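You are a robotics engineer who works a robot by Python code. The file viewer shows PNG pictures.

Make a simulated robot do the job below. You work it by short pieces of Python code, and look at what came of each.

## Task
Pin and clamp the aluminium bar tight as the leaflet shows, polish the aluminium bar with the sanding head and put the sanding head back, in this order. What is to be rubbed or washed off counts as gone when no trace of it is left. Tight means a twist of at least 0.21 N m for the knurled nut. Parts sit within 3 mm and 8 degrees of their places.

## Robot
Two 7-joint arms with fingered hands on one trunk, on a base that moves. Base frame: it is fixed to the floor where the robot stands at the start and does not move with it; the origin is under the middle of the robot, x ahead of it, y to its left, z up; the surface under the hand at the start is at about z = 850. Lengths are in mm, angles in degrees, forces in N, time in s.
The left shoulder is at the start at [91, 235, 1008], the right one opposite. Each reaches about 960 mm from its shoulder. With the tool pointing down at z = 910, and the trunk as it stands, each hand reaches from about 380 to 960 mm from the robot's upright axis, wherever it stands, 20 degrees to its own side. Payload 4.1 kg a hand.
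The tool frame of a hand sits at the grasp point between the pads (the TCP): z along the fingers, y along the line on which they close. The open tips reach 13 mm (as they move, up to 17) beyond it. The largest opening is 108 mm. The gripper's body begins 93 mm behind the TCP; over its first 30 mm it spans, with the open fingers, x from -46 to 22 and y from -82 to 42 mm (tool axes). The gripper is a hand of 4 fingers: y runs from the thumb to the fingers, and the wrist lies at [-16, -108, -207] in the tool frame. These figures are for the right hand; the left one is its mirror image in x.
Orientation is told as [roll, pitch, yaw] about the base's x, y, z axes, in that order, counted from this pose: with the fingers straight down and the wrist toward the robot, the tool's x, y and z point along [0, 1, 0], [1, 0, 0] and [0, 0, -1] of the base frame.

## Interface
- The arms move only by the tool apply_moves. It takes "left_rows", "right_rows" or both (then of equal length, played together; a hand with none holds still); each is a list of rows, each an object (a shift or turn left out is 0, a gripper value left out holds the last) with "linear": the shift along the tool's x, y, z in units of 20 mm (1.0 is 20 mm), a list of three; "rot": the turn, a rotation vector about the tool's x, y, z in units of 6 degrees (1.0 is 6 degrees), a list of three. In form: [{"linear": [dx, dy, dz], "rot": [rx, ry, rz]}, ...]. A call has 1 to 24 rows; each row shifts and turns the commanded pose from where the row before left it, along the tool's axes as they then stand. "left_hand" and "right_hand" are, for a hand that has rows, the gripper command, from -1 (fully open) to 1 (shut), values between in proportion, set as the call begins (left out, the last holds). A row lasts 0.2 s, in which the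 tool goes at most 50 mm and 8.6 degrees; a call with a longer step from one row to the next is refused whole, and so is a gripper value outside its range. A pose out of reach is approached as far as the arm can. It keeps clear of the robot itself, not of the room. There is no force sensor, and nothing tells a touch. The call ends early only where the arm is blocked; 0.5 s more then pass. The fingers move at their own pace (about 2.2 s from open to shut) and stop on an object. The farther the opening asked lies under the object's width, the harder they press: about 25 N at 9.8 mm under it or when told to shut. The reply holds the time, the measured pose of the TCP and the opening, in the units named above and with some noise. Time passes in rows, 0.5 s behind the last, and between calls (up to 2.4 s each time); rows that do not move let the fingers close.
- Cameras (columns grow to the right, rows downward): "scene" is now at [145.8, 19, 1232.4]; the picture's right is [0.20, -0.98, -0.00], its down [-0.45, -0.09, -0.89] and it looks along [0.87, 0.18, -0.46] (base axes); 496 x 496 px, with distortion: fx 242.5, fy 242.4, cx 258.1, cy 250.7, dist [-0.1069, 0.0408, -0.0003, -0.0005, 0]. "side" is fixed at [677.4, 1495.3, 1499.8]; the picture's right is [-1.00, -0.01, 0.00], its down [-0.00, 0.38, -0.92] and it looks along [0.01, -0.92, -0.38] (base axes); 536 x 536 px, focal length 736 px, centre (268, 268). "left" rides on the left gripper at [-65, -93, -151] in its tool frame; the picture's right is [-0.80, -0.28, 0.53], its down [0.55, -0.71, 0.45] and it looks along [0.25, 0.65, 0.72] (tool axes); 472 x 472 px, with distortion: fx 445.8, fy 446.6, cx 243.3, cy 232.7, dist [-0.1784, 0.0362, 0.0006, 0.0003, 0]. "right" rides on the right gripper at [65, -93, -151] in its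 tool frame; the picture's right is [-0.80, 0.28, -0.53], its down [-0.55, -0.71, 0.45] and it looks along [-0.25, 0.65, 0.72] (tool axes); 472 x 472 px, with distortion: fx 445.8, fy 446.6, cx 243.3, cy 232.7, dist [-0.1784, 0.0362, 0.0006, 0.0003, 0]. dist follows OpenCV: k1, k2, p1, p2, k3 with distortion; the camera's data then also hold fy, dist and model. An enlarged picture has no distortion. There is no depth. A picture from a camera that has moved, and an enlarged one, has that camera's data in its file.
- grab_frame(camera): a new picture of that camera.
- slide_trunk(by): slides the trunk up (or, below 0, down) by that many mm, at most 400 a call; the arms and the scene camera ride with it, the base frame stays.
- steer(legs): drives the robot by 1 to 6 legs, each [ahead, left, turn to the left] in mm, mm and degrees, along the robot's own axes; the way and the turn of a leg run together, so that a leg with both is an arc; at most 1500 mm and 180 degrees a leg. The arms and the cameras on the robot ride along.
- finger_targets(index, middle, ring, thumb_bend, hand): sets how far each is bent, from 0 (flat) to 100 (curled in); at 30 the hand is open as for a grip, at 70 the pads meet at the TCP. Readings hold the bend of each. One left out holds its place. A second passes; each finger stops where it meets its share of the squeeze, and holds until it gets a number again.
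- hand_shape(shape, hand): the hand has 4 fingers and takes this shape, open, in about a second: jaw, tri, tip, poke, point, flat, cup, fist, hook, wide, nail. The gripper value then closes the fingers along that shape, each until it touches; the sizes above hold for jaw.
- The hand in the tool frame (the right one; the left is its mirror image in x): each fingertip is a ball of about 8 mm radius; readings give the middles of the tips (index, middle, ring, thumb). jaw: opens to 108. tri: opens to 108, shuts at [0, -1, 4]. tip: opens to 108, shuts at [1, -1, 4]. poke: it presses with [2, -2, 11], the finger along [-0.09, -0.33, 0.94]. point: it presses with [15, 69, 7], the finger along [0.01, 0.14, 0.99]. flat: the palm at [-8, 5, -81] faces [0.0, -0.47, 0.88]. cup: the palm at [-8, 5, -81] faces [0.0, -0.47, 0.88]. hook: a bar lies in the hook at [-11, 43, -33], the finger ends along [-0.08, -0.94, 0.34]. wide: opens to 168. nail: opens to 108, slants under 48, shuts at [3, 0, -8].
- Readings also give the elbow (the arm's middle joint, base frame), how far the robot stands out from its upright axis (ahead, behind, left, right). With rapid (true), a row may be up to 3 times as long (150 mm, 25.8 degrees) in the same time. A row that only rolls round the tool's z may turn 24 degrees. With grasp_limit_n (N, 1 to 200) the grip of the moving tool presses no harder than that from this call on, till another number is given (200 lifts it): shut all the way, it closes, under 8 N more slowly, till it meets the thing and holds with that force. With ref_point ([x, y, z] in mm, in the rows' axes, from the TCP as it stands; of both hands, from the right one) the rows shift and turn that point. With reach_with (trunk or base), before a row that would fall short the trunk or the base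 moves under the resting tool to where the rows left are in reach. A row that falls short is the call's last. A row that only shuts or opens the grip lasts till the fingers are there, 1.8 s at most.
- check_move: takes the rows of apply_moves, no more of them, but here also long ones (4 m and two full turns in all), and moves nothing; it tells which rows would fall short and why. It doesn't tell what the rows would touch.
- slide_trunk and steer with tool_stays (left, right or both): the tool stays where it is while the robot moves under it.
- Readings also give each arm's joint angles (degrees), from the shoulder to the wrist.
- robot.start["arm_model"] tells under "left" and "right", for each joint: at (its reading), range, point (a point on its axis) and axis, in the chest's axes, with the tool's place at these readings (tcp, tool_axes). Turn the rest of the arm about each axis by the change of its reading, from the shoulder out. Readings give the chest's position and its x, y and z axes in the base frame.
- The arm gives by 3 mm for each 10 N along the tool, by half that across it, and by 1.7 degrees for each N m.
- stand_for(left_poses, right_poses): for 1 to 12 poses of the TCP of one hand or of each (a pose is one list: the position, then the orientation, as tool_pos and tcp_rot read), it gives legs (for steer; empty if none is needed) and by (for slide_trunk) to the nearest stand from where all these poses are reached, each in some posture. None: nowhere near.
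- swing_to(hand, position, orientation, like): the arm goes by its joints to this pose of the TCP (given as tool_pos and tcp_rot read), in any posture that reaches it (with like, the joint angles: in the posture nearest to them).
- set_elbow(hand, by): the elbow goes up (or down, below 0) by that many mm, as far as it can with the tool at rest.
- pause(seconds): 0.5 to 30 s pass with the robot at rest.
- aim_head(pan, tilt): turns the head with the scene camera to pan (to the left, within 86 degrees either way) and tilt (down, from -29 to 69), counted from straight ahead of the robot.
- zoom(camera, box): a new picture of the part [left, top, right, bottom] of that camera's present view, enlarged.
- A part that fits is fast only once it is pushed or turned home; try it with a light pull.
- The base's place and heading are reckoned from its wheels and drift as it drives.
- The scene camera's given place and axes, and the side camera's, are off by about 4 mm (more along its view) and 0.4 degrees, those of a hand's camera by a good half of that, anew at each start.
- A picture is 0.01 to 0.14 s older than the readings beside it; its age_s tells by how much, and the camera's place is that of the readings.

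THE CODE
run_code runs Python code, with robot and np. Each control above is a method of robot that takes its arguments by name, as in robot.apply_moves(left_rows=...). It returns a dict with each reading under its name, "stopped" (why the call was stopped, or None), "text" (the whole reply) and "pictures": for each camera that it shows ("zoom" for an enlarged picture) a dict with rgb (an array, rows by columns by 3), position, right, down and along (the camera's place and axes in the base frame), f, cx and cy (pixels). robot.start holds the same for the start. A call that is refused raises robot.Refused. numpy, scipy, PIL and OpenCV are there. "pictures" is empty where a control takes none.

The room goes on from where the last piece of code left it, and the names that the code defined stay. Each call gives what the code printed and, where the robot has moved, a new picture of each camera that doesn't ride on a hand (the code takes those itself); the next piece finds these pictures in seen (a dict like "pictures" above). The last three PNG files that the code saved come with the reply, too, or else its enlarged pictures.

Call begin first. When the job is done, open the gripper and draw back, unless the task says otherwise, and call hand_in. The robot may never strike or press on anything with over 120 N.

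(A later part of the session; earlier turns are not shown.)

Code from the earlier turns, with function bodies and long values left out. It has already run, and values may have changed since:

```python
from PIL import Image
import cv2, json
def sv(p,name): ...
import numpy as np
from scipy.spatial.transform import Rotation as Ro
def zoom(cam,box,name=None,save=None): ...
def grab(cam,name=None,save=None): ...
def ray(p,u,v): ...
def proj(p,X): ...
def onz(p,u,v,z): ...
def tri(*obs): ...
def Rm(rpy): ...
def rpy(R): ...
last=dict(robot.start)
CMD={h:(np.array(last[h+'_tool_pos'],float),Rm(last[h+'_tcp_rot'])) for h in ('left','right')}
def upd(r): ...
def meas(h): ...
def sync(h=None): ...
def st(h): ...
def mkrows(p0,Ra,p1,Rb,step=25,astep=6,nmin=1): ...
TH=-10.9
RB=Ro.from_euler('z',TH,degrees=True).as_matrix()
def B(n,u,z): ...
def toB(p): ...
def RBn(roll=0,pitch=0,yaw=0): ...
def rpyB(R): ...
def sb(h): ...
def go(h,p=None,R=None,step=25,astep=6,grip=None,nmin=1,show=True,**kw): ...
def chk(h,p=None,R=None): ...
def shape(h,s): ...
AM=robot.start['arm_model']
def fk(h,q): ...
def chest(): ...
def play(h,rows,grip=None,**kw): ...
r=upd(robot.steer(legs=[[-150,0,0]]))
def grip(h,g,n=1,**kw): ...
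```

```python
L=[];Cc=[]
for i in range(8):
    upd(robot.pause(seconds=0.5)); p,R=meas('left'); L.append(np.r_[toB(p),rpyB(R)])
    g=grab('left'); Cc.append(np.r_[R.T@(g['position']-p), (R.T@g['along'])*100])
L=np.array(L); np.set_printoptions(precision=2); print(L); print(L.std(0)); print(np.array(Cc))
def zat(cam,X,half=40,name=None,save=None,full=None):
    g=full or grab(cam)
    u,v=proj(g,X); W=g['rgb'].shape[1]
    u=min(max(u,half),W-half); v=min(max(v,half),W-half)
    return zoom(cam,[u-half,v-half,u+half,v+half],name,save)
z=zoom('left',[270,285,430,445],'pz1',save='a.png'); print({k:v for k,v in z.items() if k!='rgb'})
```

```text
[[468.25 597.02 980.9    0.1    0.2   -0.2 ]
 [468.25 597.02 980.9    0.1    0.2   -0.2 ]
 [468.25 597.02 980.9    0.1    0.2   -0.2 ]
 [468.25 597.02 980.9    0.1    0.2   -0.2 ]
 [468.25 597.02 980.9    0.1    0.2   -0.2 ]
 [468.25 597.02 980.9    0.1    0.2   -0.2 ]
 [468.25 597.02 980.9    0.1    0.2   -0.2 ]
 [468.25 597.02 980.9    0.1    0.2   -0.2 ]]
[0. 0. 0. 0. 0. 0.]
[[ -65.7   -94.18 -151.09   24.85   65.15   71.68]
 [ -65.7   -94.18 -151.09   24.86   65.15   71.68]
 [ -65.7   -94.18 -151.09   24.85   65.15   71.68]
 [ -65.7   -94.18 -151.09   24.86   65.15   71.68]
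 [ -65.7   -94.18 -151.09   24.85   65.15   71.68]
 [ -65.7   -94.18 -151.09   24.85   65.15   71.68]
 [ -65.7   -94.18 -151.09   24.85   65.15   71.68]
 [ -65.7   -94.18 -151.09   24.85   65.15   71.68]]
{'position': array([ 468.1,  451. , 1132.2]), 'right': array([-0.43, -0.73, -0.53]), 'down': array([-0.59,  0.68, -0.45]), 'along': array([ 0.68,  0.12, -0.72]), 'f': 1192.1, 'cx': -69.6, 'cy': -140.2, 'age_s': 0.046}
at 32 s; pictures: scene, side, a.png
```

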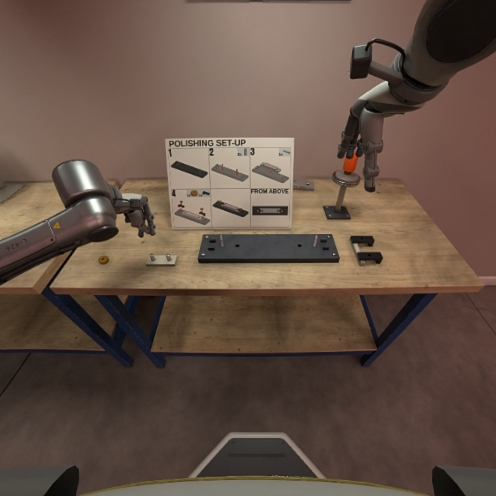

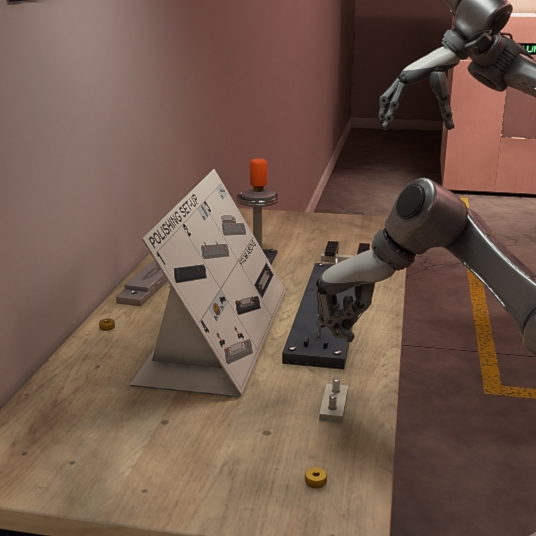

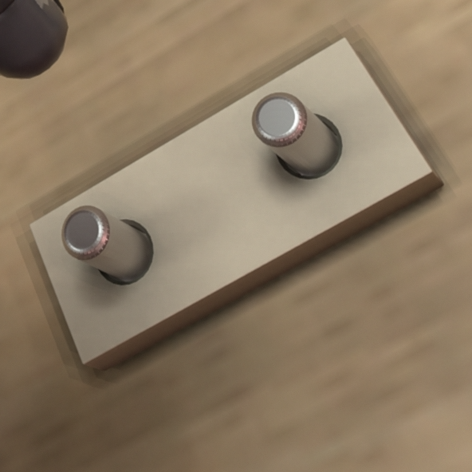

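```python
F={'pinA':B(480,570,884),'pinB':B(480,621,884),'holeL':B(530,363,872),'holeR':B(530,168,872),'studL':B(530.6,411,915),'studR':B(530.6,121.5,915)}
V=[]
def view(h,names,half=40):
    g=grab(h); p,R=meas(h); d={'full':g,'p':p,'R':R,'cmd':CMD[h],'h':h,'z':{}}
    for k in names:
        u,v=proj(g,F[k])
        if 15<u<457 and 15<v<457 and np.dot(F[k]-g['position'],g['along'])>0:
            d['z'][k]=zat(h,F[k],half,full=g)
    V.append(d); print(len(V)-1,'cam in tool',R.T@(g['position']-p),'in cmd',CMD[h][1].T@(g['position']-CMD[h][0]),list(d['z']))
    return d
def sheet(ims,name,cols=3,size=None,labels=None):
    ims=[np.asarray(i['rgb'] if isinstance(i,dict) else i).astype(np.uint8) for i in ims]
    s=size or max(i.shape[0] for i in ims)
    rows=(len(ims)+cols-1)//cols; out=np.zeros((rows*s,min(cols,len(ims))*s,3),np.uint8)
    for k,i in enumerate(ims):
        j=cv2.resize(i,(s,s),interpolation=cv2.INTER_AREA) if i.shape[0]!=s else i.copy()
        if labels: cv2.putText(j,str(labels[k]),(4,16),0,0.5,(0,255,0),1)
        out[k//cols*s:(k//cols+1)*s,k%cols*s:(k%cols+1)*s]=j
    Image.fromarray(out).save(name)
grip('left',0.4)
view('left',F)
for n,u,z,rp in [(400,560,960,(0,0,0)),(440,560,1000,(0,0,-40)),(430,640,980,(0,0,-60)),(450,520,980,(0,0,25)),(480,420,990,(0,0,0)),(450,400,980,(0,0,-45)),(470,340,980,(0,0,20))]:
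    go('left',B(n,u,z),RBn(*rp)); view('left',F)
sheet([v['full'] for v in V],'a.png',cols=4,size=354)
ims=[(v['z'][k],f'{i} {k}') for i,v in enumerate(V) for k in v['z']]
sheet([a for a,b in ims],'b.png',cols=6,size=236,labels=[b for a,b in ims])
```

```text
grip 0.4 w 32.1 [[-9.7, 23.9, 4.3], [8.8, 23.4, 3.3], [27.8, -7.6, -59.8], [1.8, -24.9, 2.4]] [58.0, 58.0, 95.0, 58.0]
0 cam in tool [ -65.7   -94.18 -151.09] in cmd [ -64.62  -95.63 -152.2 ] ['pinA', 'pinB']
left B [397.38 561.57 960.4 ] [ 0.2 -0.3 -0.1] err [-2.62  1.57  0.4 ] [ 0.2 -0.3 -0.1] w 32.1 q [ 35.  65. -39. 139.  40. -88.  69.] el [ 108.  853. 1078.] t 34.4
1 cam in tool [ -64.5   -91.09 -151.81] in cmd [ -63.29  -94.62 -151.5 ] ['pinA', 'pinB', 'studL']
left B [ 437.41  561.54 1000.7 ] [  0.3  -0.4 -40.1] err [-2.59  1.54  0.7 ] [-0.03 -0.5  -0.1 ] w 32.1 q [ 42.  71. -34. 126.  73. -66.  20.] el [ 111.  869. 1132.] t 36.3
2 cam in tool [ -64.13  -91.67 -150.68] in cmd [ -65.24  -95.81 -150.4 ] ['pinA', 'pinB', 'holeL', 'studL']
left B [428.84 640.95 980.6 ] [  0.   -0.5 -60. ] err [-1.16  0.95  0.6 ] [-0.43 -0.25  0.  ] w 32.1 q [ 37.  78. -29. 115. 100. -63. -21.] el [  76.  889. 1156.] t 37.6
3 cam in tool [ -63.8   -93.15 -152.12] in cmd [ -64.33  -95.89 -151.9 ] ['pinA', 'pinB', 'holeL', 'studL']
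left B [448.39 520.38 980.5 ] [-0.2 -0.4 25. ] err [-1.61  0.38  0.5 ] [-0.01 -0.45 -0.  ] w 32.1 q [  52.   54.  -51.  130.   39. -108.   95.] el [ 204.  786. 1092.] t 41.0
4 cam in tool [ -63.46  -92.8  -151.43] in cmd [ -61.91  -95.16 -151.5 ] ['pinA', 'pinB']
left B [478.46 420.26 991.3 ] [-0.2  0.   0.2] err [-1.54  0.26  1.3 ] [-0.2 -0.   0.2] w 32.1 q [ 61.  49. -58. 124.  43. -93.  79.] el [ 242.  745. 1113.] t 43.1
5 cam in tool [ -64.46  -92.23 -150.18] in cmd [ -64.    -93.55 -151.7 ] ['holeL', 'studL']
left B [449.69 400.97 982.4 ] [  0.1  -0.4 -44.9] err [-0.31  0.97  2.4 ] [-0.21 -0.35  0.1 ] w 32.1 q [ 59.  57. -56. 125.  60. -66.  35.] el [ 216.  785. 1132.] t 45.2
6 cam in tool [ -65.46  -93.68 -150.27] in cmd [ -65.42  -95.51 -151.9 ] ['holeL', 'holeR', 'studL']
left B [467.81 339.69 979.3 ] [-0.2 -0.1 20.3] err [-2.19 -0.31 -0.7 ] [-0.15 -0.16  0.3 ] w 32.1 q [  70.   35.  -68.  118.   43. -109.  107.] el [ 294.  651. 1127.] t 47.8
7 cam in tool [ -64.57  -92.94 -152.54] in cmd [ -64.07  -95.04 -151.9 ] ['pinA', 'pinB', 'holeL', 'studL']
at 48 s; pictures: scene, side, a.png, b.png
```

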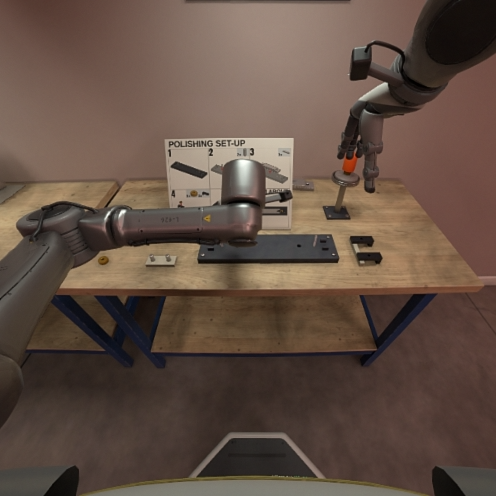

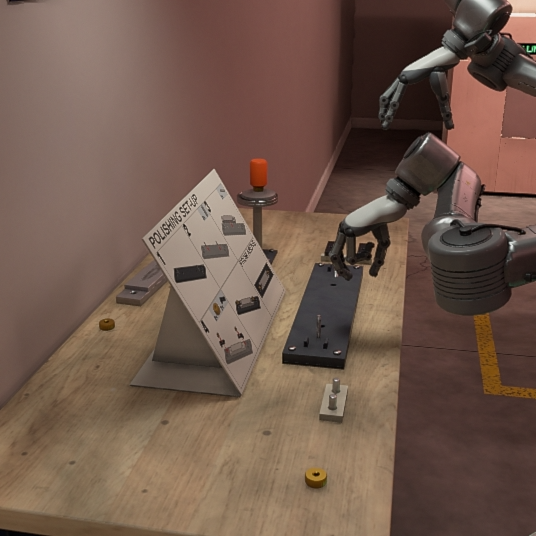

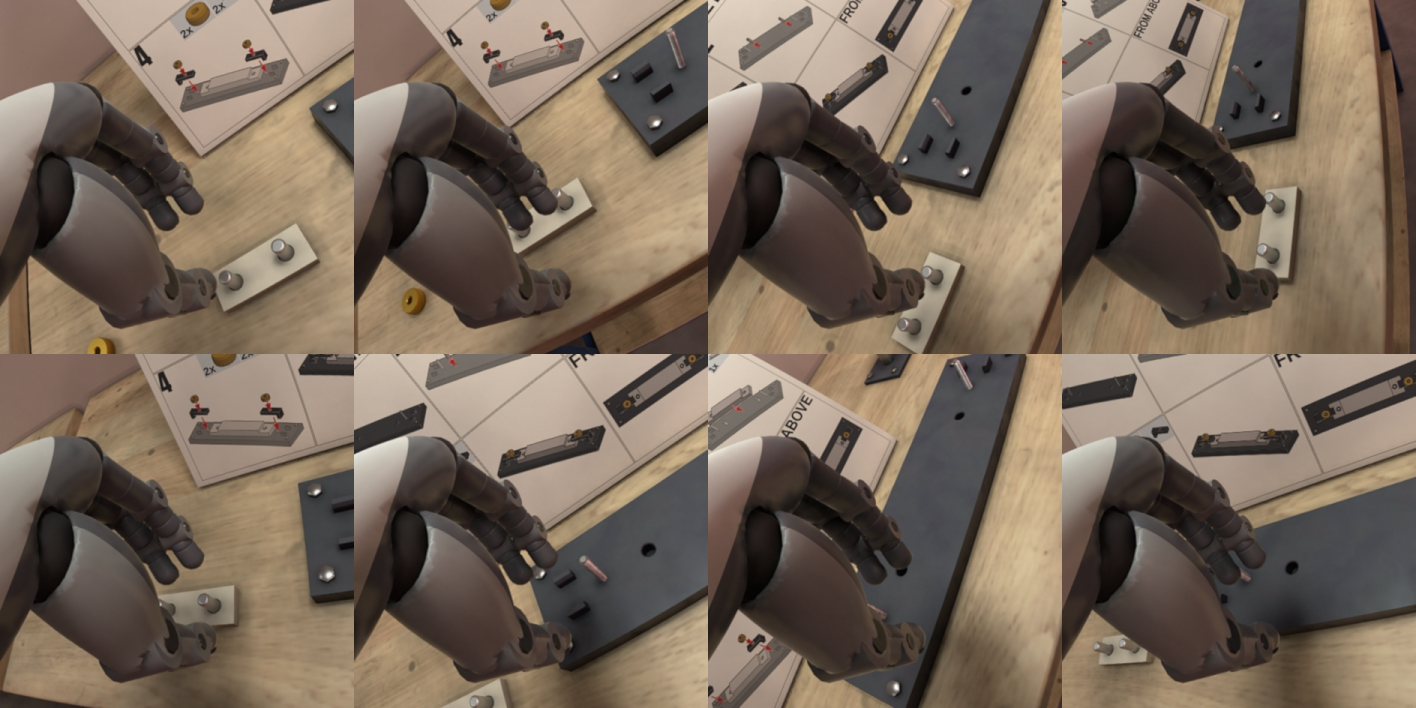

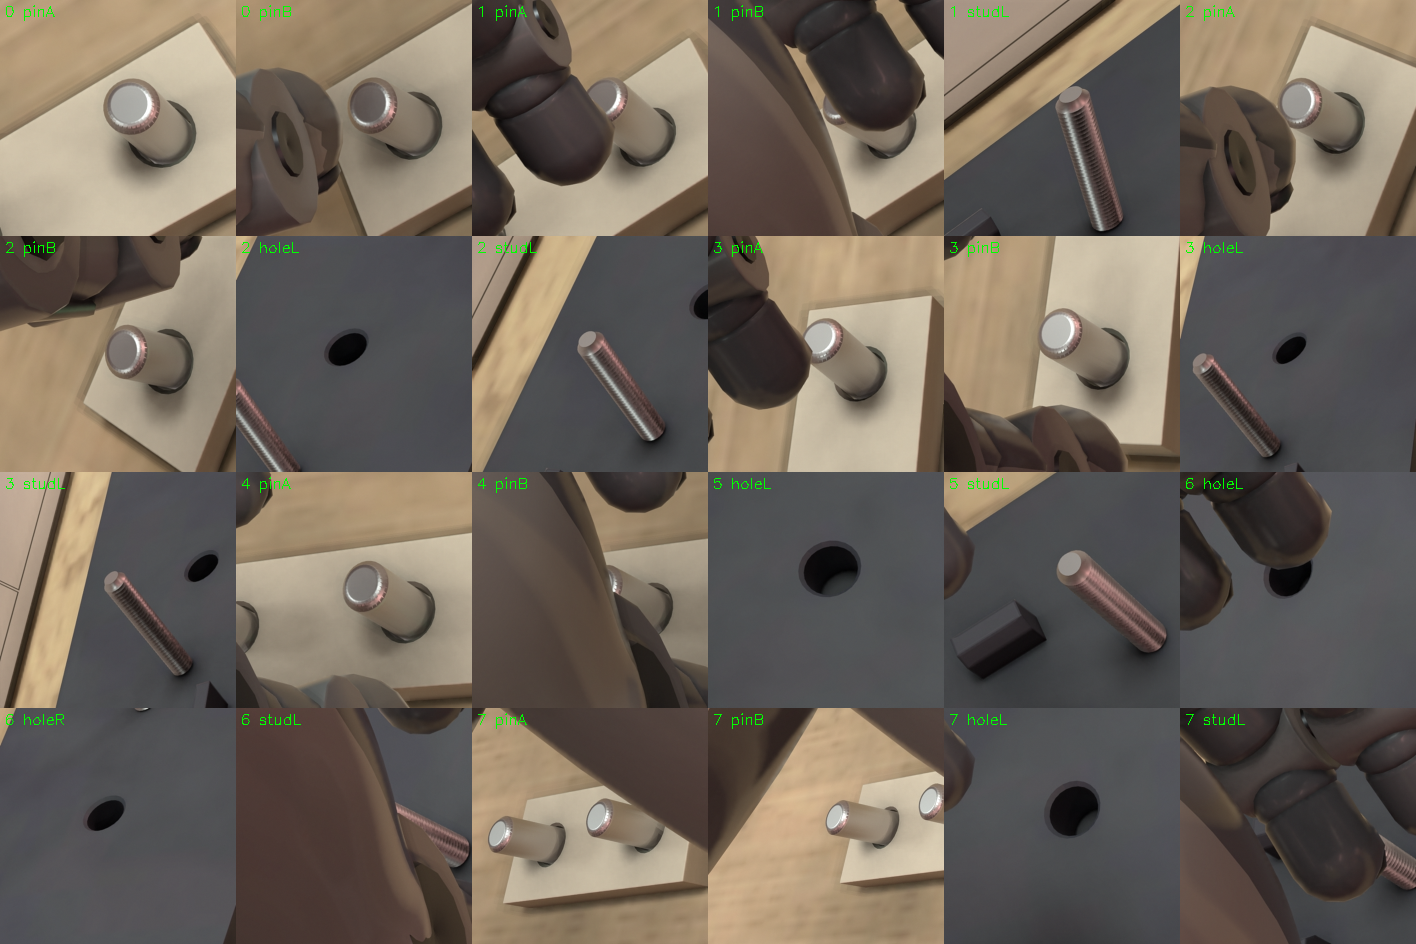

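```python
from scipy import ndimage as ndi, optimize as opt
def circ(X,r,n=72,nrm=(0,0,1)):
    nrm=np.array(nrm,float); nrm/=np.linalg.norm(nrm)
    a=np.cross([0,1,0],nrm); a/=np.linalg.norm(a); b=np.cross(nrm,a)
    t=np.linspace(0,2*np.pi,n,endpoint=False)
    return np.array(X)+r*(np.outer(np.cos(t),a)+np.outer(np.sin(t),b))
def fitc(p,X,r,sign=0,rng=1.5,rr=0.6,sig=1.2,fixr=False,mask=None,nrm=(0,0,1)):
    im=ndi.gaussian_filter(np.log(np.asarray(p['rgb']).astype(float)+8),(sig,sig,0))
    X=np.array(X,float); mmpx=np.linalg.norm(X-p['position'])/p['f']; d=1.3*mmpx
    def sc(x):
        c=X+[x[0],x[1],0]; R_=r if fixr else x[2]
        if abs(R_-r)>rr+0.05 or abs(x[0])>rng+.5 or abs(x[1])>rng+.5: return 1
        a=proj(p,circ(c,R_+d,nrm=nrm)); b=proj(p,circ(c,R_-d,nrm=nrm))
        if mask is not None: m=mask((a+b)/2); a=a[m]; b=b[m]
        if len(a)<8: return 1
        df=np.stack([ndi.map_coordinates(im[...,k],a.T[::-1],order=1,mode='nearest')-ndi.map_coordinates(im[...,k],b.T[::-1],order=1,mode='nearest') for k in range(3)],1)
        v=np.linalg.norm(df,axis=1) if sign==0 else np.maximum(sign*df.mean(1),0)
        return -np.mean(np.sqrt(v+1e-4))
    best=None; s=max(0.3,rng/6)
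    for dx in np.arange(-rng,rng+.01,s):
        for dy in np.arange(-rng,rng+.01,s):
            for R_ in ([r] if fixr else [r-rr/2,r,r+rr/2]):
                v=sc([dx,dy,R_])
                if best is None or v<best[0]: best=(v,[dx,dy,R_])
    x0=np.array(best[1]); o=opt.minimize(sc,x0,method='Nelder-Mead',options={'initial_simplex':np.vstack([x0,x0+0.2*np.eye(3)]),'xatol':.005,'fatol':1e-6})
    c=X+[o.x[0],o.x[1],0]; return c,(r if fixr else o.x[2]),-o.fun
def draw(p,polys=(),pts=(),col=(0,255,0),im=None,closed=True):
    im=np.ascontiguousarray(np.asarray(p['rgb']).astype(np.uint8).copy()) if im is None else im
    for Q in polys:
        cv2.polylines(im,[np.round(np.atleast_2d(proj(p,Q))*16).astype(np.int32)],closed,col,1,cv2.LINE_AA,4)
    for X in pts:
        u,v=proj(p,X); cv2.drawMarker(im,(int(round(u)),int(round(v))),col,cv2.MARKER_CROSS,9,1)
    return im
man={'pinA':{0:(128,105),2:(118,102),3:(114,103),4:(127,112),7:(125,108)},'pinB':{0:(139,104),2:(123,115),3:(116,96),7:(129,109)},
'studL':{1:(127,95),2:(115,103),3:(112,106),5:(126,92)},'holeL':{2:(110,111),3:(110,113),5:(122,97),7:(128,101)}}
OBS=[];ims=[]
for k,d in man.items():
    X,res=tri(*[(V[i]['z'][k],2*u,2*v) for i,(u,v) in d.items()]); print(k,toB(X),res); F[k]=X
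    for i,(u,v) in d.items():
        p=V[i]['z'][k]; r0={'p':4.0,'s':2.6,'h':6.8}[k[0]]
        c,r,s=fitc(p,onz(p,2*u,2*v,X[2]),r0,rng=0.6,rr=0.8); print('  ',i,toB(c),round(r,2),round(s,2)); OBS.append((k,i,p,proj(p,c)))
        uu,vv=np.round(proj(p,c)).astype(int); ims.append(draw(p,[circ(c,r)],[c])[max(vv-90,0):max(vv-90,0)+180,max(uu-90,0):max(uu-90,0)+180])
sheet(ims,'a.png',cols=6,size=220)
```

```text
pinA [480.37 566.64 885.41] [0.74 0.44 0.35 0.36 0.78]
   0 [479.34 565.84 885.41] 4.46 0.56
   2 [479.83 567.08 885.41] 4.47 0.55
   3 [481.6  566.63 885.41] 4.37 0.54
   4 [480.43 567.47 885.41] 4.43 0.56
   7 [480.93 567.23 885.41] 4.1 0.67
pinB [480.17 616.39 884.71] [1.54 0.64 0.68 0.51]
   0 [479.89 615.8  884.71] 4.43 0.49
   2 [480.3  617.1  884.71] 3.98 0.57
   3 [481.63 616.34 884.71] 4.19 0.56
   7 [480.8  618.26 884.71] 4.18 0.58
studL [532.63 406.01 917.43] [0.77 0.88 0.32 0.2 ]
   1 [533.39 405.1  917.43] 2.62 0.66
   2 [531.83 406.95 917.43] 2.61 0.7
   3 [533.64 405.25 917.43] 2.63 0.56
   5 [532.9  406.29 917.43] 2.63 0.69
holeL [532.99 359.24 873.05] [0.53 0.46 0.24 0.11]
   2 [531.68 360.52 873.05] 6.14 1.26
   3 [533.24 359.21 873.05] 6.07 1.17
   5 [532.75 359.08 873.05] 6.23 0.91
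   7 [532.39 358.98 873.05] 6.23 0.97
at 48 s; pictures: a.png
```

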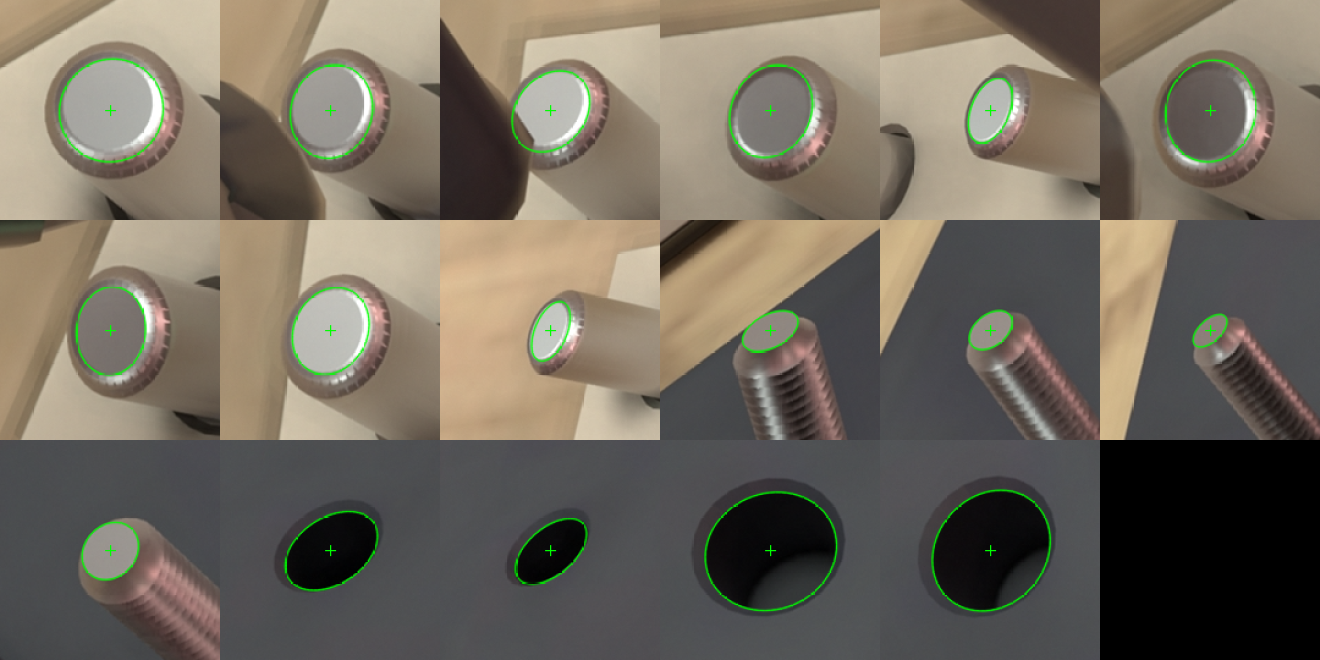

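```python
CAMT={'left':np.array([-65,-93,-151.]),'right':np.array([65,-93,-151.])}
def camM(p): return np.array([p['right'],p['down'],p['along']],float).T
def adj(p,x):
    q=dict(p); M=camM(p); M2=M@Ro.from_rotvec(np.radians(x[3:6])).as_matrix()
    q['position']=np.array(p['position'])+M@x[:3]; q['right'],q['down'],q['along']=M2.T; return q
def ba(OBS,prior=(2,2,2,.25,.25,.25),sig=0.3,x0=None):
    ks=sorted({o[0] for o in OBS})
    def res(x):
        r=[]
        for k,i,p,uv in OBS:
            X=x[6+3*ks.index(k):][:3]; q=adj(p,x[:6])
            r+=list((proj(q,X)-uv)*np.linalg.norm(X-q['position'])/q['f']/sig)
        return np.r_[r,x[:6]/np.array(prior)]
    o=opt.least_squares(res,np.r_[np.zeros(6),np.concatenate([F[k] for k in ks])])
    cov=np.linalg.inv(o.jac.T@o.jac); print('mount',o.x[:6],'sd',np.sqrt(np.diag(cov))[:6])
    rr=o.fun[:-6].reshape(-1,2)*sig; print('rms',rr.std())
    for (k,i,p,uv),r in zip(OBS,rr): print(k,i,r)
    out={k:o.x[6+3*j:9+3*j] for j,k in enumerate(ks)}
    for j,k in enumerate(ks): print(k,toB(out[k]),np.sqrt(np.diag(cov))[6+3*j:9+3*j])
    return o.x[:6],out
OB2=[(k,i,p,(uv if k[0]!='p' else 2.*np.array(man[k][i]))) for k,i,p,uv in OBS]
mx,out=ba(OB2)
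for v in V:
    print(np.degrees(Ro.from_matrix((v['R'].T@camM(v['full']))@(V[0]['R'].T@camM(V[0]['full'])).T).as_rotvec()))
print(V[0]['R'].T@camM(V[0]['full']))
```

```text
mount [-0.61 -2.09  1.87 -0.24 -0.09 -0.08] sd [1.14 1.07 1.48 0.12 0.09 0.09]
rms 0.37054657954240744
pinA 0 [-0.01  0.03]
pinA 2 [-0.53  0.13]
pinA 3 [0.08 0.12]
pinA 4 [ 0.86 -0.28]
pinA 7 [-0.35  0.48]
pinB 0 [-0.79 -0.14]
pinB 2 [ 0.22 -0.29]
pinB 3 [ 0.48 -0.08]
pinB 7 [0.08 0.01]
studL 1 [0.19 0.15]
studL 2 [-0.61 -0.57]
studL 3 [0.23 0.27]
studL 5 [-0.    0.28]
holeL 2 [-0.34 -0.55]
holeL 3 [0.5  0.26]
holeL 5 [-0.05  0.51]
holeL 7 [ 0.03 -0.45]
holeL [534.25 360.1  873.29] [0.33 0.35 2.14]
pinA [481.21 566.38 886.98] [0.21 0.26 2.08]
pinB [480.78 615.67 886.32] [0.25 0.26 2.1 ]
studL [533.97 406.8  918.39] [0.36 0.32 2.1 ]
[-0. -0. -0.]
[ 0.09 -0.17  0.04]
[0.23 0.   0.06]
[0.18 0.05 0.06]
[ 0.17  0.07 -0.05]
[ 0.15  0.02 -0.02]
[ 0.1  -0.07  0.04]
[ 0.26 -0.01  0.09]
[[-0.8   0.55  0.25]
 [-0.28 -0.7   0.65]
 [ 0.53  0.45  0.72]]
at 48 s; pictures: none, as the robot has not moved
```

```python
MC={}
MC['left']=Ro.from_matrix([v['R'].T@camM(v['full']) for v in V]).mean().as_matrix()
print(MC['left'], np.mean([v['R'].T@(v['full']['position']-v['p']) for v in V],0))
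MC['right']=np.diag([-1,1,1])@MC['left']@np.diag([-1,1,1])
def hp(p,h):
    R=camM(p)@MC[h].T; U,_,Vt=np.linalg.svd(R); R=U@Vt
    return np.array(p['position'])-R@CAMT[h],R
def ball(p,X,r):
    return circ(X,r,nrm=np.array(X)-p['position'])
def tips(p,h):
    t,R=hp(p,h); return [t+R@np.array(x) for x in last[h+'_fingertips']]
F['pinA']=B(480.6,566.6,885.5);F['pinB']=B(480.3,616.3,885.5);F['holeL']=B(533,359.2,873);F['studL']=B(532.7,406,917.5)
go('left',B(480,560,980),RBn())
go('left',B(480.5,566,915),RBn())
g=grab('left'); t,R=hp(g,'left'); print(toB(t),rpyB(R))
z=zoom('left',[190,240,350,400],'z')
im=draw(z,[ball(z,X,8) for X in tips(z,'left')]); im=draw(z,[circ(F['pinA'],4.1)],[F['pinA']],(255,255,0),im)
Image.fromarray(im).save('a.png')
zoom('side',[290,340,380,430],save='b.png')
```

```text
[[-0.8   0.55  0.25]
 [-0.28 -0.71  0.65]
 [ 0.53  0.45  0.72]] [ -64.51  -92.72 -151.26]
left B [477.77 561.88 981.2 ] [ 0.  -0.4  0. ] err [-2.23  1.88  1.2 ] [-0.  -0.4  0. ] w 32.1 q [ 58.  72. -62. 126.  47. -72.  73.] el [ 150.  846. 1180.] t 50.2
left B [478.89 567.19 916.5 ] [-0.  -0.2  0. ] err [-1.61  1.19  1.5 ] [ 0.  -0.2 -0. ] w 32.1 q [ 52.  69. -65. 123.  38. -68.  75.] el [ 145.  844. 1146.] t 51.8
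[477.02 567.75 917.77] [-0.05 -0.2   0.16]
at 52 s; pictures: scene, side, a.png, b.png
```

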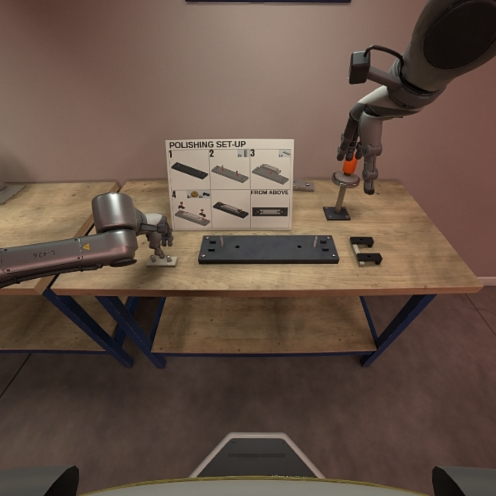

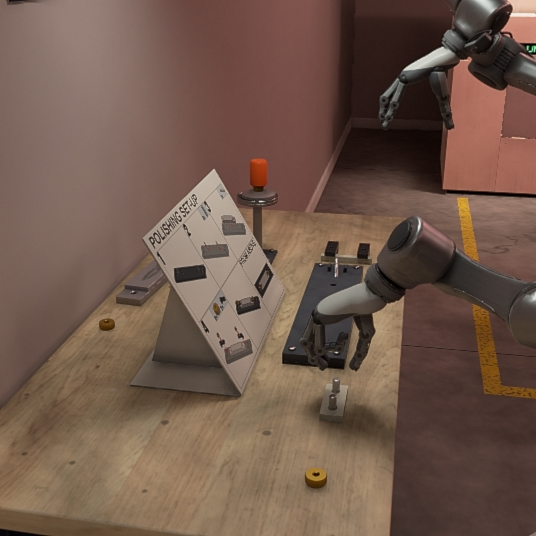

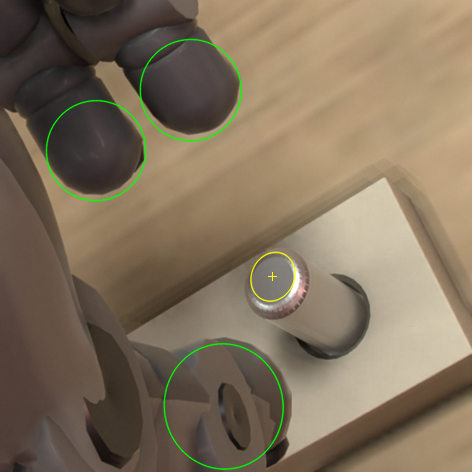

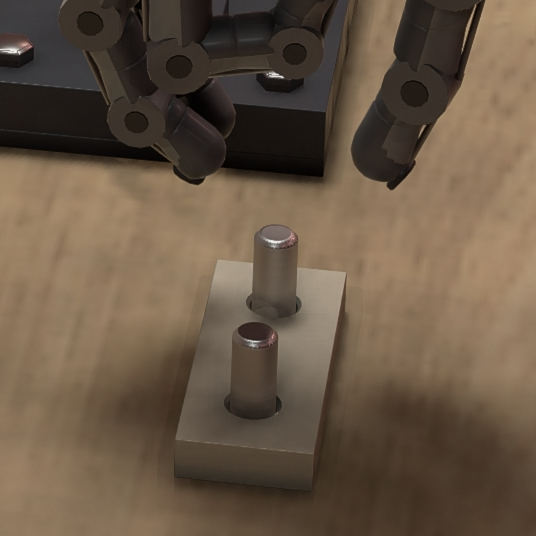

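```python
def mv(h,dn=0,du=0,dz=0,**kw):
    return go(h,CMD[h][0]+B(dn,du,dz),**kw)
mv('left',1.0,-0.9,-32.5,step=8)
grip('left',0.62,3)
g=grab('left'); t,R=hp(g,'left'); print(toB(t),rpyB(R))
z=zoom('left',[210,250,330,370],'z')
im=draw(z,[ball(z,X,8) for X in tips(z,'left')]); im=draw(z,[circ(F['pinA'],4.1)],[F['pinA']],(255,255,0),im)
Image.fromarray(im).save('a.png')
zoom('side',[290,340,380,430],save='b.png')
zoom('scene',[135,230,185,280],save='c.png')
```

```text
left B [479.93 565.45 884.4 ] [-0.  -0.2  0. ] err [-1.57  0.35  1.9 ] [ 0.  -0.2 -0. ] w 32.1 q [ 49.  67. -66. 120.  34. -66.  75.] el [ 145.  843. 1123.] t 53.1
grip 0.62 w 22.2 [[-9.1, 17.9, 4.1], [8.6, 18.6, 3.8], [26.8, -8.4, -60.2], [1.2, -19.1, 3.0]] [63.0, 63.0, 95.0, 62.0]
[480.79 567.08 884.24] [-0.05 -0.18  0.01]
at 54 s; pictures: scene, side, a.png, b.png, c.png
```

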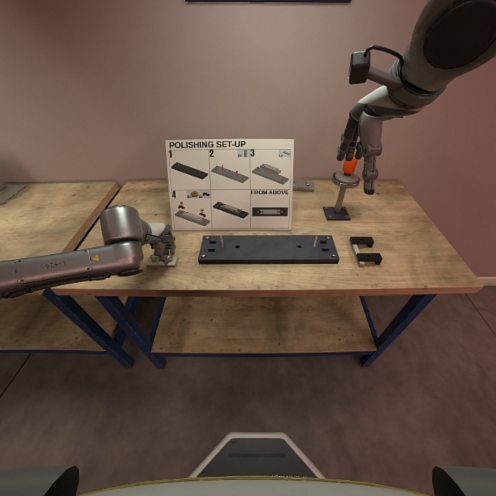

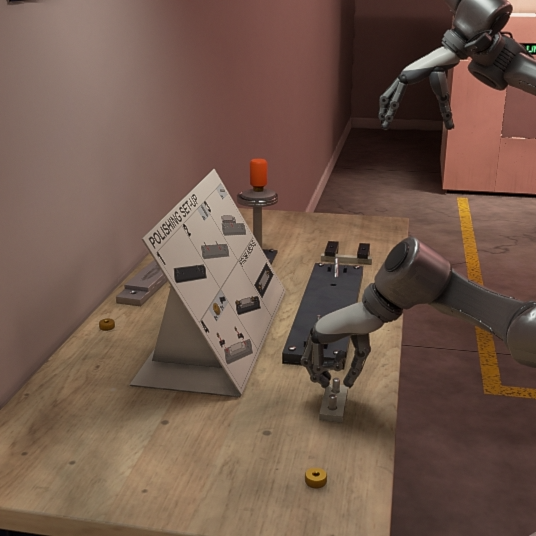

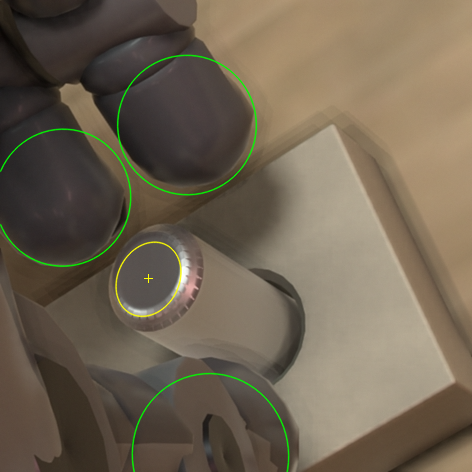

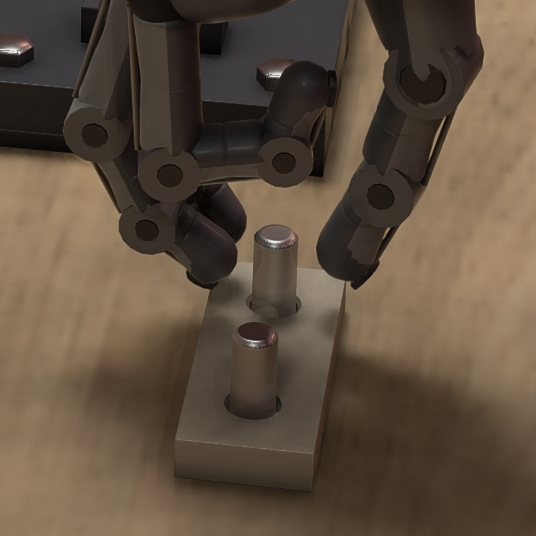

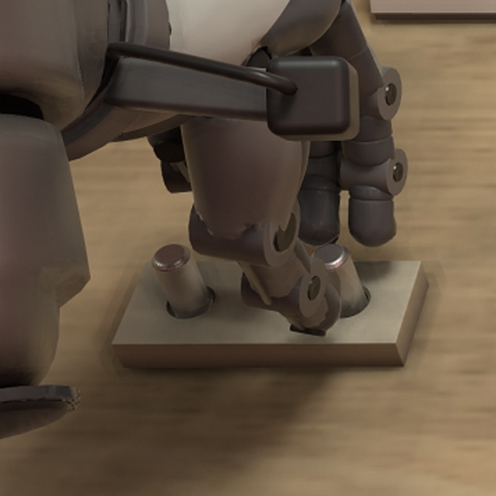

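```python
def hb(h,show=True):
    g=grab(h); t,R=hp(g,h)
    if show: print('camhand',toB(t),rpyB(R),'meas',toB(meas(h)[0]),'cmd',toB(CMD[h][0]))
    return g,t,R
for i in range(2):
    upd(robot.pause(seconds=1)); hb('left')
for d in [(-1,0,0),(-1,0,0),(0,0,5),(0,0,-5)]:
    mv('left',*d,show=False); g,t,R=hb('left')
    z=zoom('left',[210,250,330,370]); c,r,s=fitc(z,F['pinA'],4.1,rng=1.5,rr=.3); print('   pin',toB(c),r,'pin in tool',R.T@(c-t))
    upd(robot.pause(seconds=1)); g,t,R=hb('left')
    z=zoom('left',[210,250,330,370]); c,r,s=fitc(z,F['pinA'],4.1,rng=1.5,rr=.3); print('   pin',toB(c),r,'pin in tool',R.T@(c-t))
```

```text
camhand [480.8  567.06 884.23] [-0.06 -0.18  0.01] meas [479.84 565.44 884.5 ] cmd [481.5 565.1 882.5]
camhand [480.8  567.06 884.23] [-0.06 -0.18  0.01] meas [479.84 565.44 884.5 ] cmd [481.5 565.1 882.5]
camhand [478.52 566.57 884.39] [-0.01 -0.25  0.04] meas [479.6 566.1 885. ] cmd [480.5 565.1 882.5]
   pin [479.94 566.47 885.5 ] 3.992396131728015 pin in tool [-0.1   1.43 -1.1 ]
camhand [478.54 566.81 884.25] [-0.03 -0.24  0.03] meas [479.57 566.3  884.9 ] cmd [480.5 565.1 882.5]
   pin [479.97 566.47 885.5 ] 3.98681007177996 pin in tool [-0.34  1.43 -1.24]
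camhand [475.62 567.08 884.67] [-0.03 -0.19  0.02] meas [477.66 565.63 883.1 ] cmd [479.5 565.1 882.5]
   pin [478.8  566.67 885.5 ] 4.319821292630056 pin in tool [-0.41  3.19 -0.82]
camhand [478.73 568.05 884.22] [-0.02 -0.21  0.05] meas [477.58 566.02 883.5 ] cmd [479.5 565.1 882.5]
   pin [481.15 568.02 885.5 ] 3.989369515707275 pin in tool [-0.03  2.43 -1.27]
camhand [478.23 566.94 889.14] [ 0.06 -0.11  0.02] meas [478.8  566.05 889.3 ] cmd [479.5 565.1 887.5]
   pin [480.99 566.45 885.5 ] 4.270611340946671 pin in tool [-0.5   2.76  3.65]
camhand [478.46 566.97 889.06] [ 0.06 -0.12  0.01] meas [478.9  566.07 889.3 ] cmd [479.5 565.1 887.5]
   pin [481.04 566.4  885.5 ] 4.258679199762905 pin in tool [-0.57  2.58  3.57]
camhand [478.27 568.65 885.09] [-0.03 -0.2   0.06] meas [478.02 566.92 884.1 ] cmd [479.5 565.1 882.5]
   pin [481.3  568.16 885.5 ] 4.018324898719351 pin in tool [-0.5   3.03 -0.4 ]
camhand [478.19 568.67 885.32] [-0.03 -0.22  0.07] meas [477.94 566.8  884.3 ] cmd [479.5 565.1 882.5]
   pin [481.26 568.24 885.5 ] 4.022935396830507 pin in tool [-0.43  3.07 -0.17]
at 63 s; pictures: scene, side, 145_zoom.png, 148_zoom.png, 151_zoom.png
```

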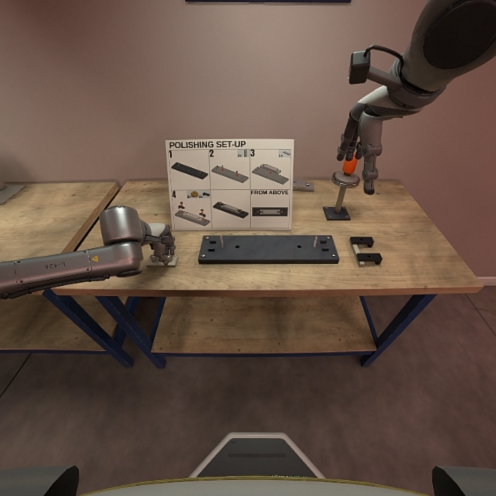

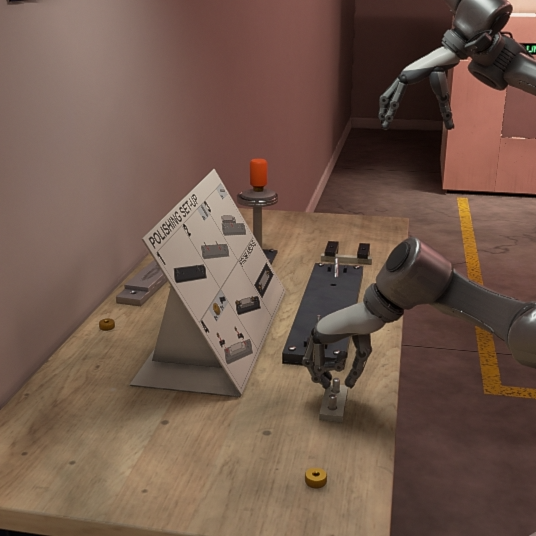

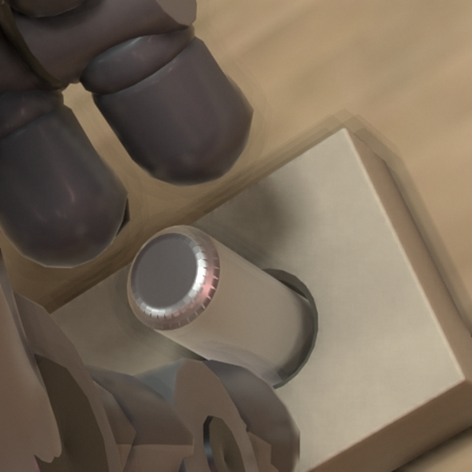

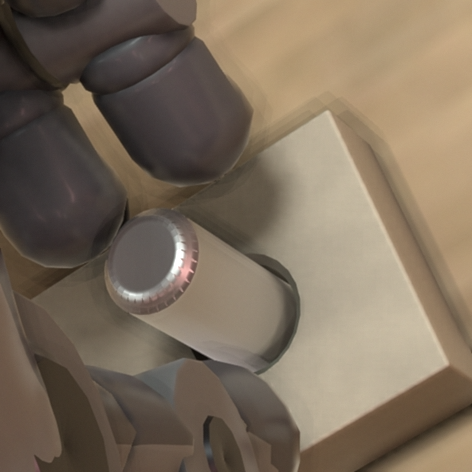

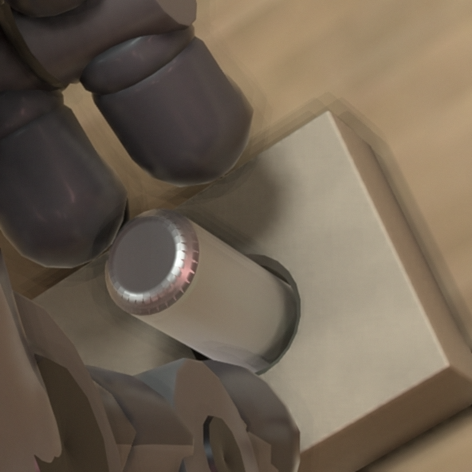

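```python
mv('left',0.8,-0.2,0)
grip('left',1.0,grasp_limit_n=10); grip('left',1.0,3)
zoom('left',[210,250,330,370],'z',save='a.png')
zoom('side',[290,340,380,430],save='b.png')
```

```text
left B [478.45 566.8  884.6 ] [-0.  -0.2  0. ] err [-1.85  1.9   2.1 ] [ 0.  -0.2 -0. ] w 21.5 q [ 49.  67. -66. 121.  34. -66.  75.] el [ 144.  842. 1126.] t 62.9
grip 1.0 w 1.8 [[-10.5, 9.8, 5.5], [9.9, 6.0, 3.8], [27.4, -7.1, -65.3], [-0.1, -8.4, 3.2]] [67.0, 71.0, 98.0, 69.0]
grip 1.0 w 1.1 [[-10.5, 9.8, 5.5], [10.2, 5.4, 4.7], [26.5, -4.2, -70.3], [-0.1, -8.4, 3.2]] [67.0, 71.0, 100.0, 69.0]
at 66 s; pictures: scene, side, a.png, b.png
```

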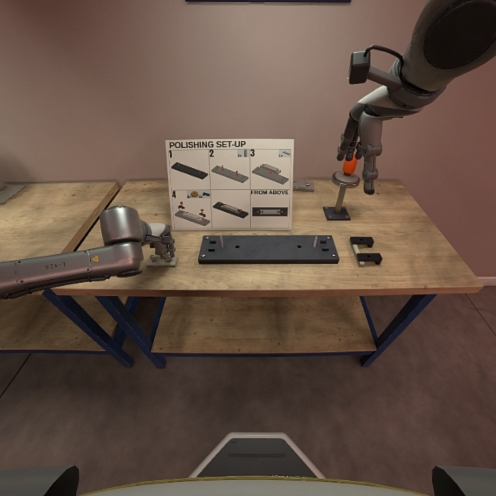

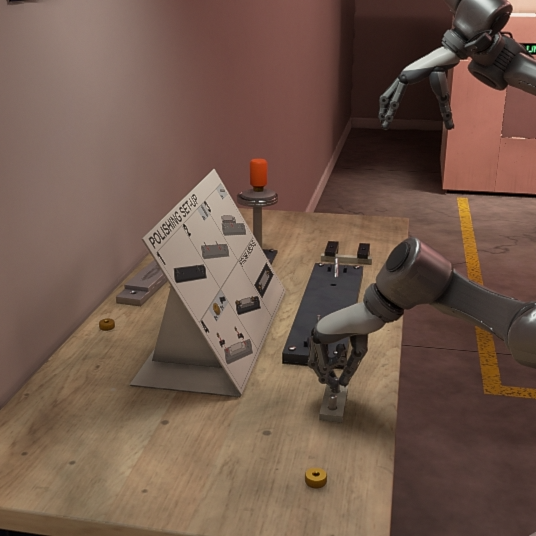

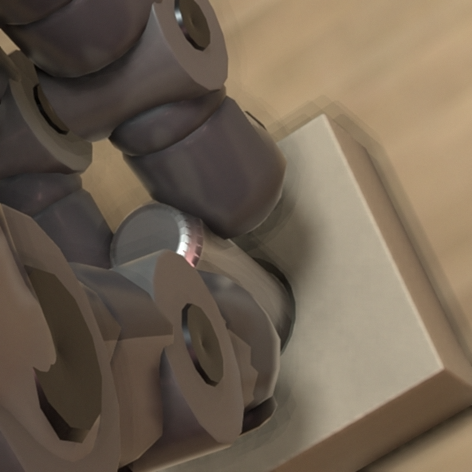

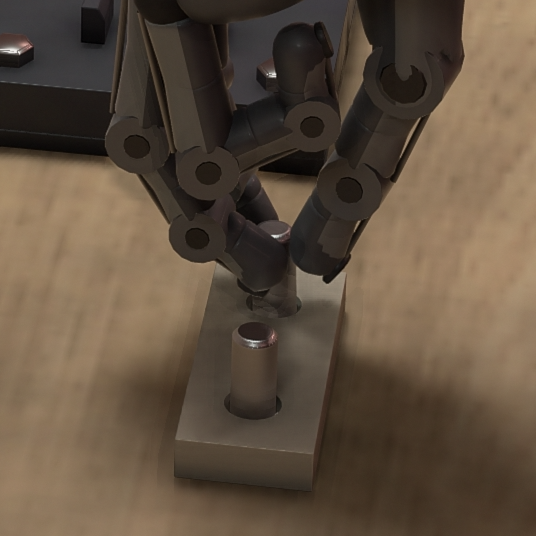

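```python
mv('left',0,0,6,step=2); print(last['left_fingertips'])
a=zoom('left',[210,250,330,370]); b=zoom('side',[290,340,380,430])
mv('left',0,0,24,step=4); print(last['left_fingertips'])
c=zoom('left',[230,270,350,390],'zpin'); d=zoom('side',[290,330,380,420],'spin')
sheet([a,b,c,d],'a.png',cols=2,size=500)
```

```text
left B [478.59 566.62 889.6 ] [-0.  -0.2  0. ] err [-1.71  1.72  1.1 ] [ 0.  -0.2 -0. ] w 1.3 q [ 49.  67. -66. 121.  35. -66.  75.] el [ 147.  844. 1127.] t 66.6
[[-10.5, 9.3, 4.9], [10.2, 5.4, 4.7], [26.5, -4.2, -70.3], [-0.1, -8.4, 3.2]]
left B [479.09 565.6  914.2 ] [-0.  -0.2  0. ] err [-1.21  0.7   1.7 ] [ 0.  -0.2 -0. ] w 1.3 q [ 51.  68. -64. 123.  38. -68.  74.] el [ 150.  844. 1138.] t 68.3
[[-9.9, 9.0, 3.8], [10.2, 5.4, 4.7], [26.5, -4.2, -70.3], [-0.1, -8.4, 3.2]]
at 68 s; pictures: scene, side, a.png
```

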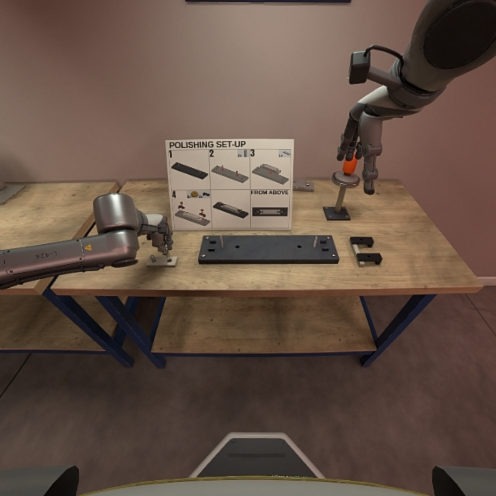

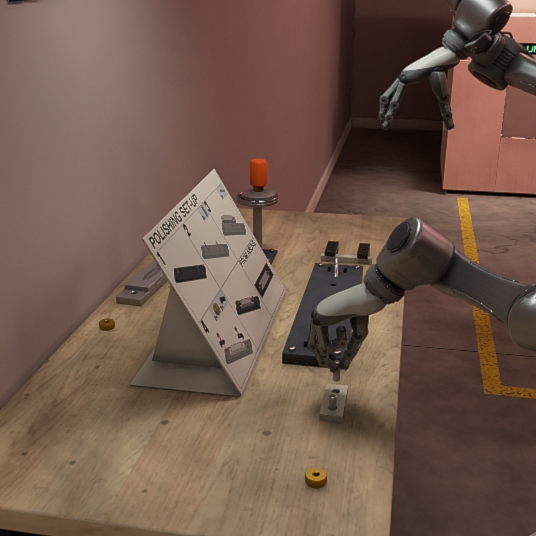

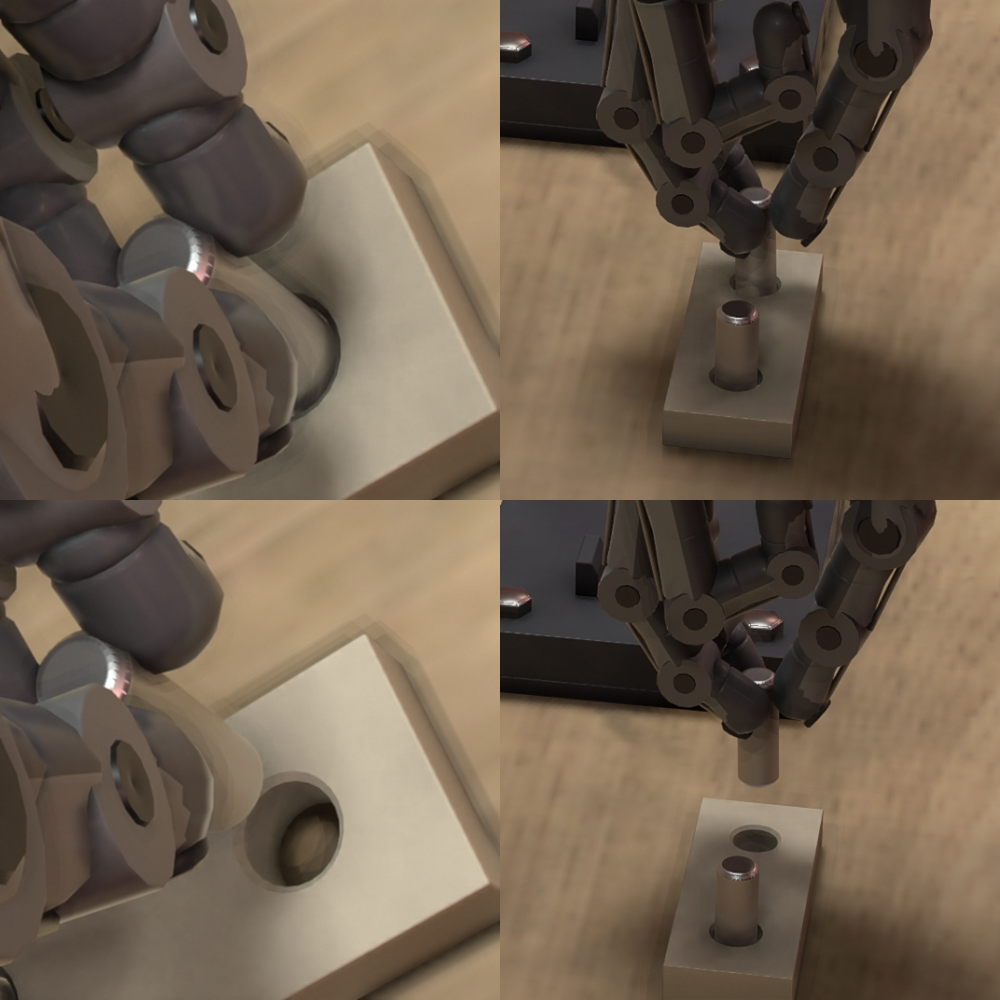

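```python
def cyl(p,A,Bb,r):
    A=np.array(A,float);Bb=np.array(Bb,float); a=(Bb-A)/np.linalg.norm(Bb-A); s=np.cross(a,A-p['position']); s/=np.linalg.norm(s)
    return [circ(A,r,nrm=a+1e-6),circ(Bb,r,nrm=a+1e-6),np.array([A+r*s,Bb+r*s]),np.array([A-r*s,Bb-r*s])]
def enh(p,lo=0.5,hi=99.5,gam=1):
    a=np.asarray(p['rgb'] if isinstance(p,dict) else p).astype(float); l,h_=np.percentile(a,[lo,hi]); return np.ascontiguousarray((np.clip((a-l)/(h_-l),0,1)**gam*255).astype(np.uint8))
mv('left',0,0,50,step=15,show=False)
go('left',B(533+1.5-3,359.2-1.5+0.8,962.5),step=20)
go('left',B(533+1.5-3,359.2-1.5+0.8,912),step=10)
z=zoom('left',[240,280,360,400],'z'); t,R=hp(z,'left')
T=t+R@[-0.8,3,-1+1.8]; Bm=t+R@[-0.8,3,29.2]
im=draw(z,cyl(z,T,Bm,6))
sd_=zoom('side',[285,290,365,370],'s')
sheet([z,im,enh(sd_,gam=.7)],'a.png',cols=3,size=500)
```

```text
left B [530.06 356.97 964.7 ] [ 0.1 -0.2 -0. ] err [-1.44 -1.53  2.2 ] [ 0.1 -0.2  0. ] w 0.0 q [ 70.  41. -69. 110.  43. -85.  82.] el [ 282.  690. 1134.] t 73.1
left B [530.35 358.66 915.6 ] [ 0.1 -0.2 -0. ] err [-1.15  0.16  3.6 ] [ 0.1 -0.2  0. ] w 0.0 q [ 66.  40. -71. 108.  37. -82.  83.] el [ 274.  685. 1106.] t 74.8
at 75 s; pictures: scene, side, a.png
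```

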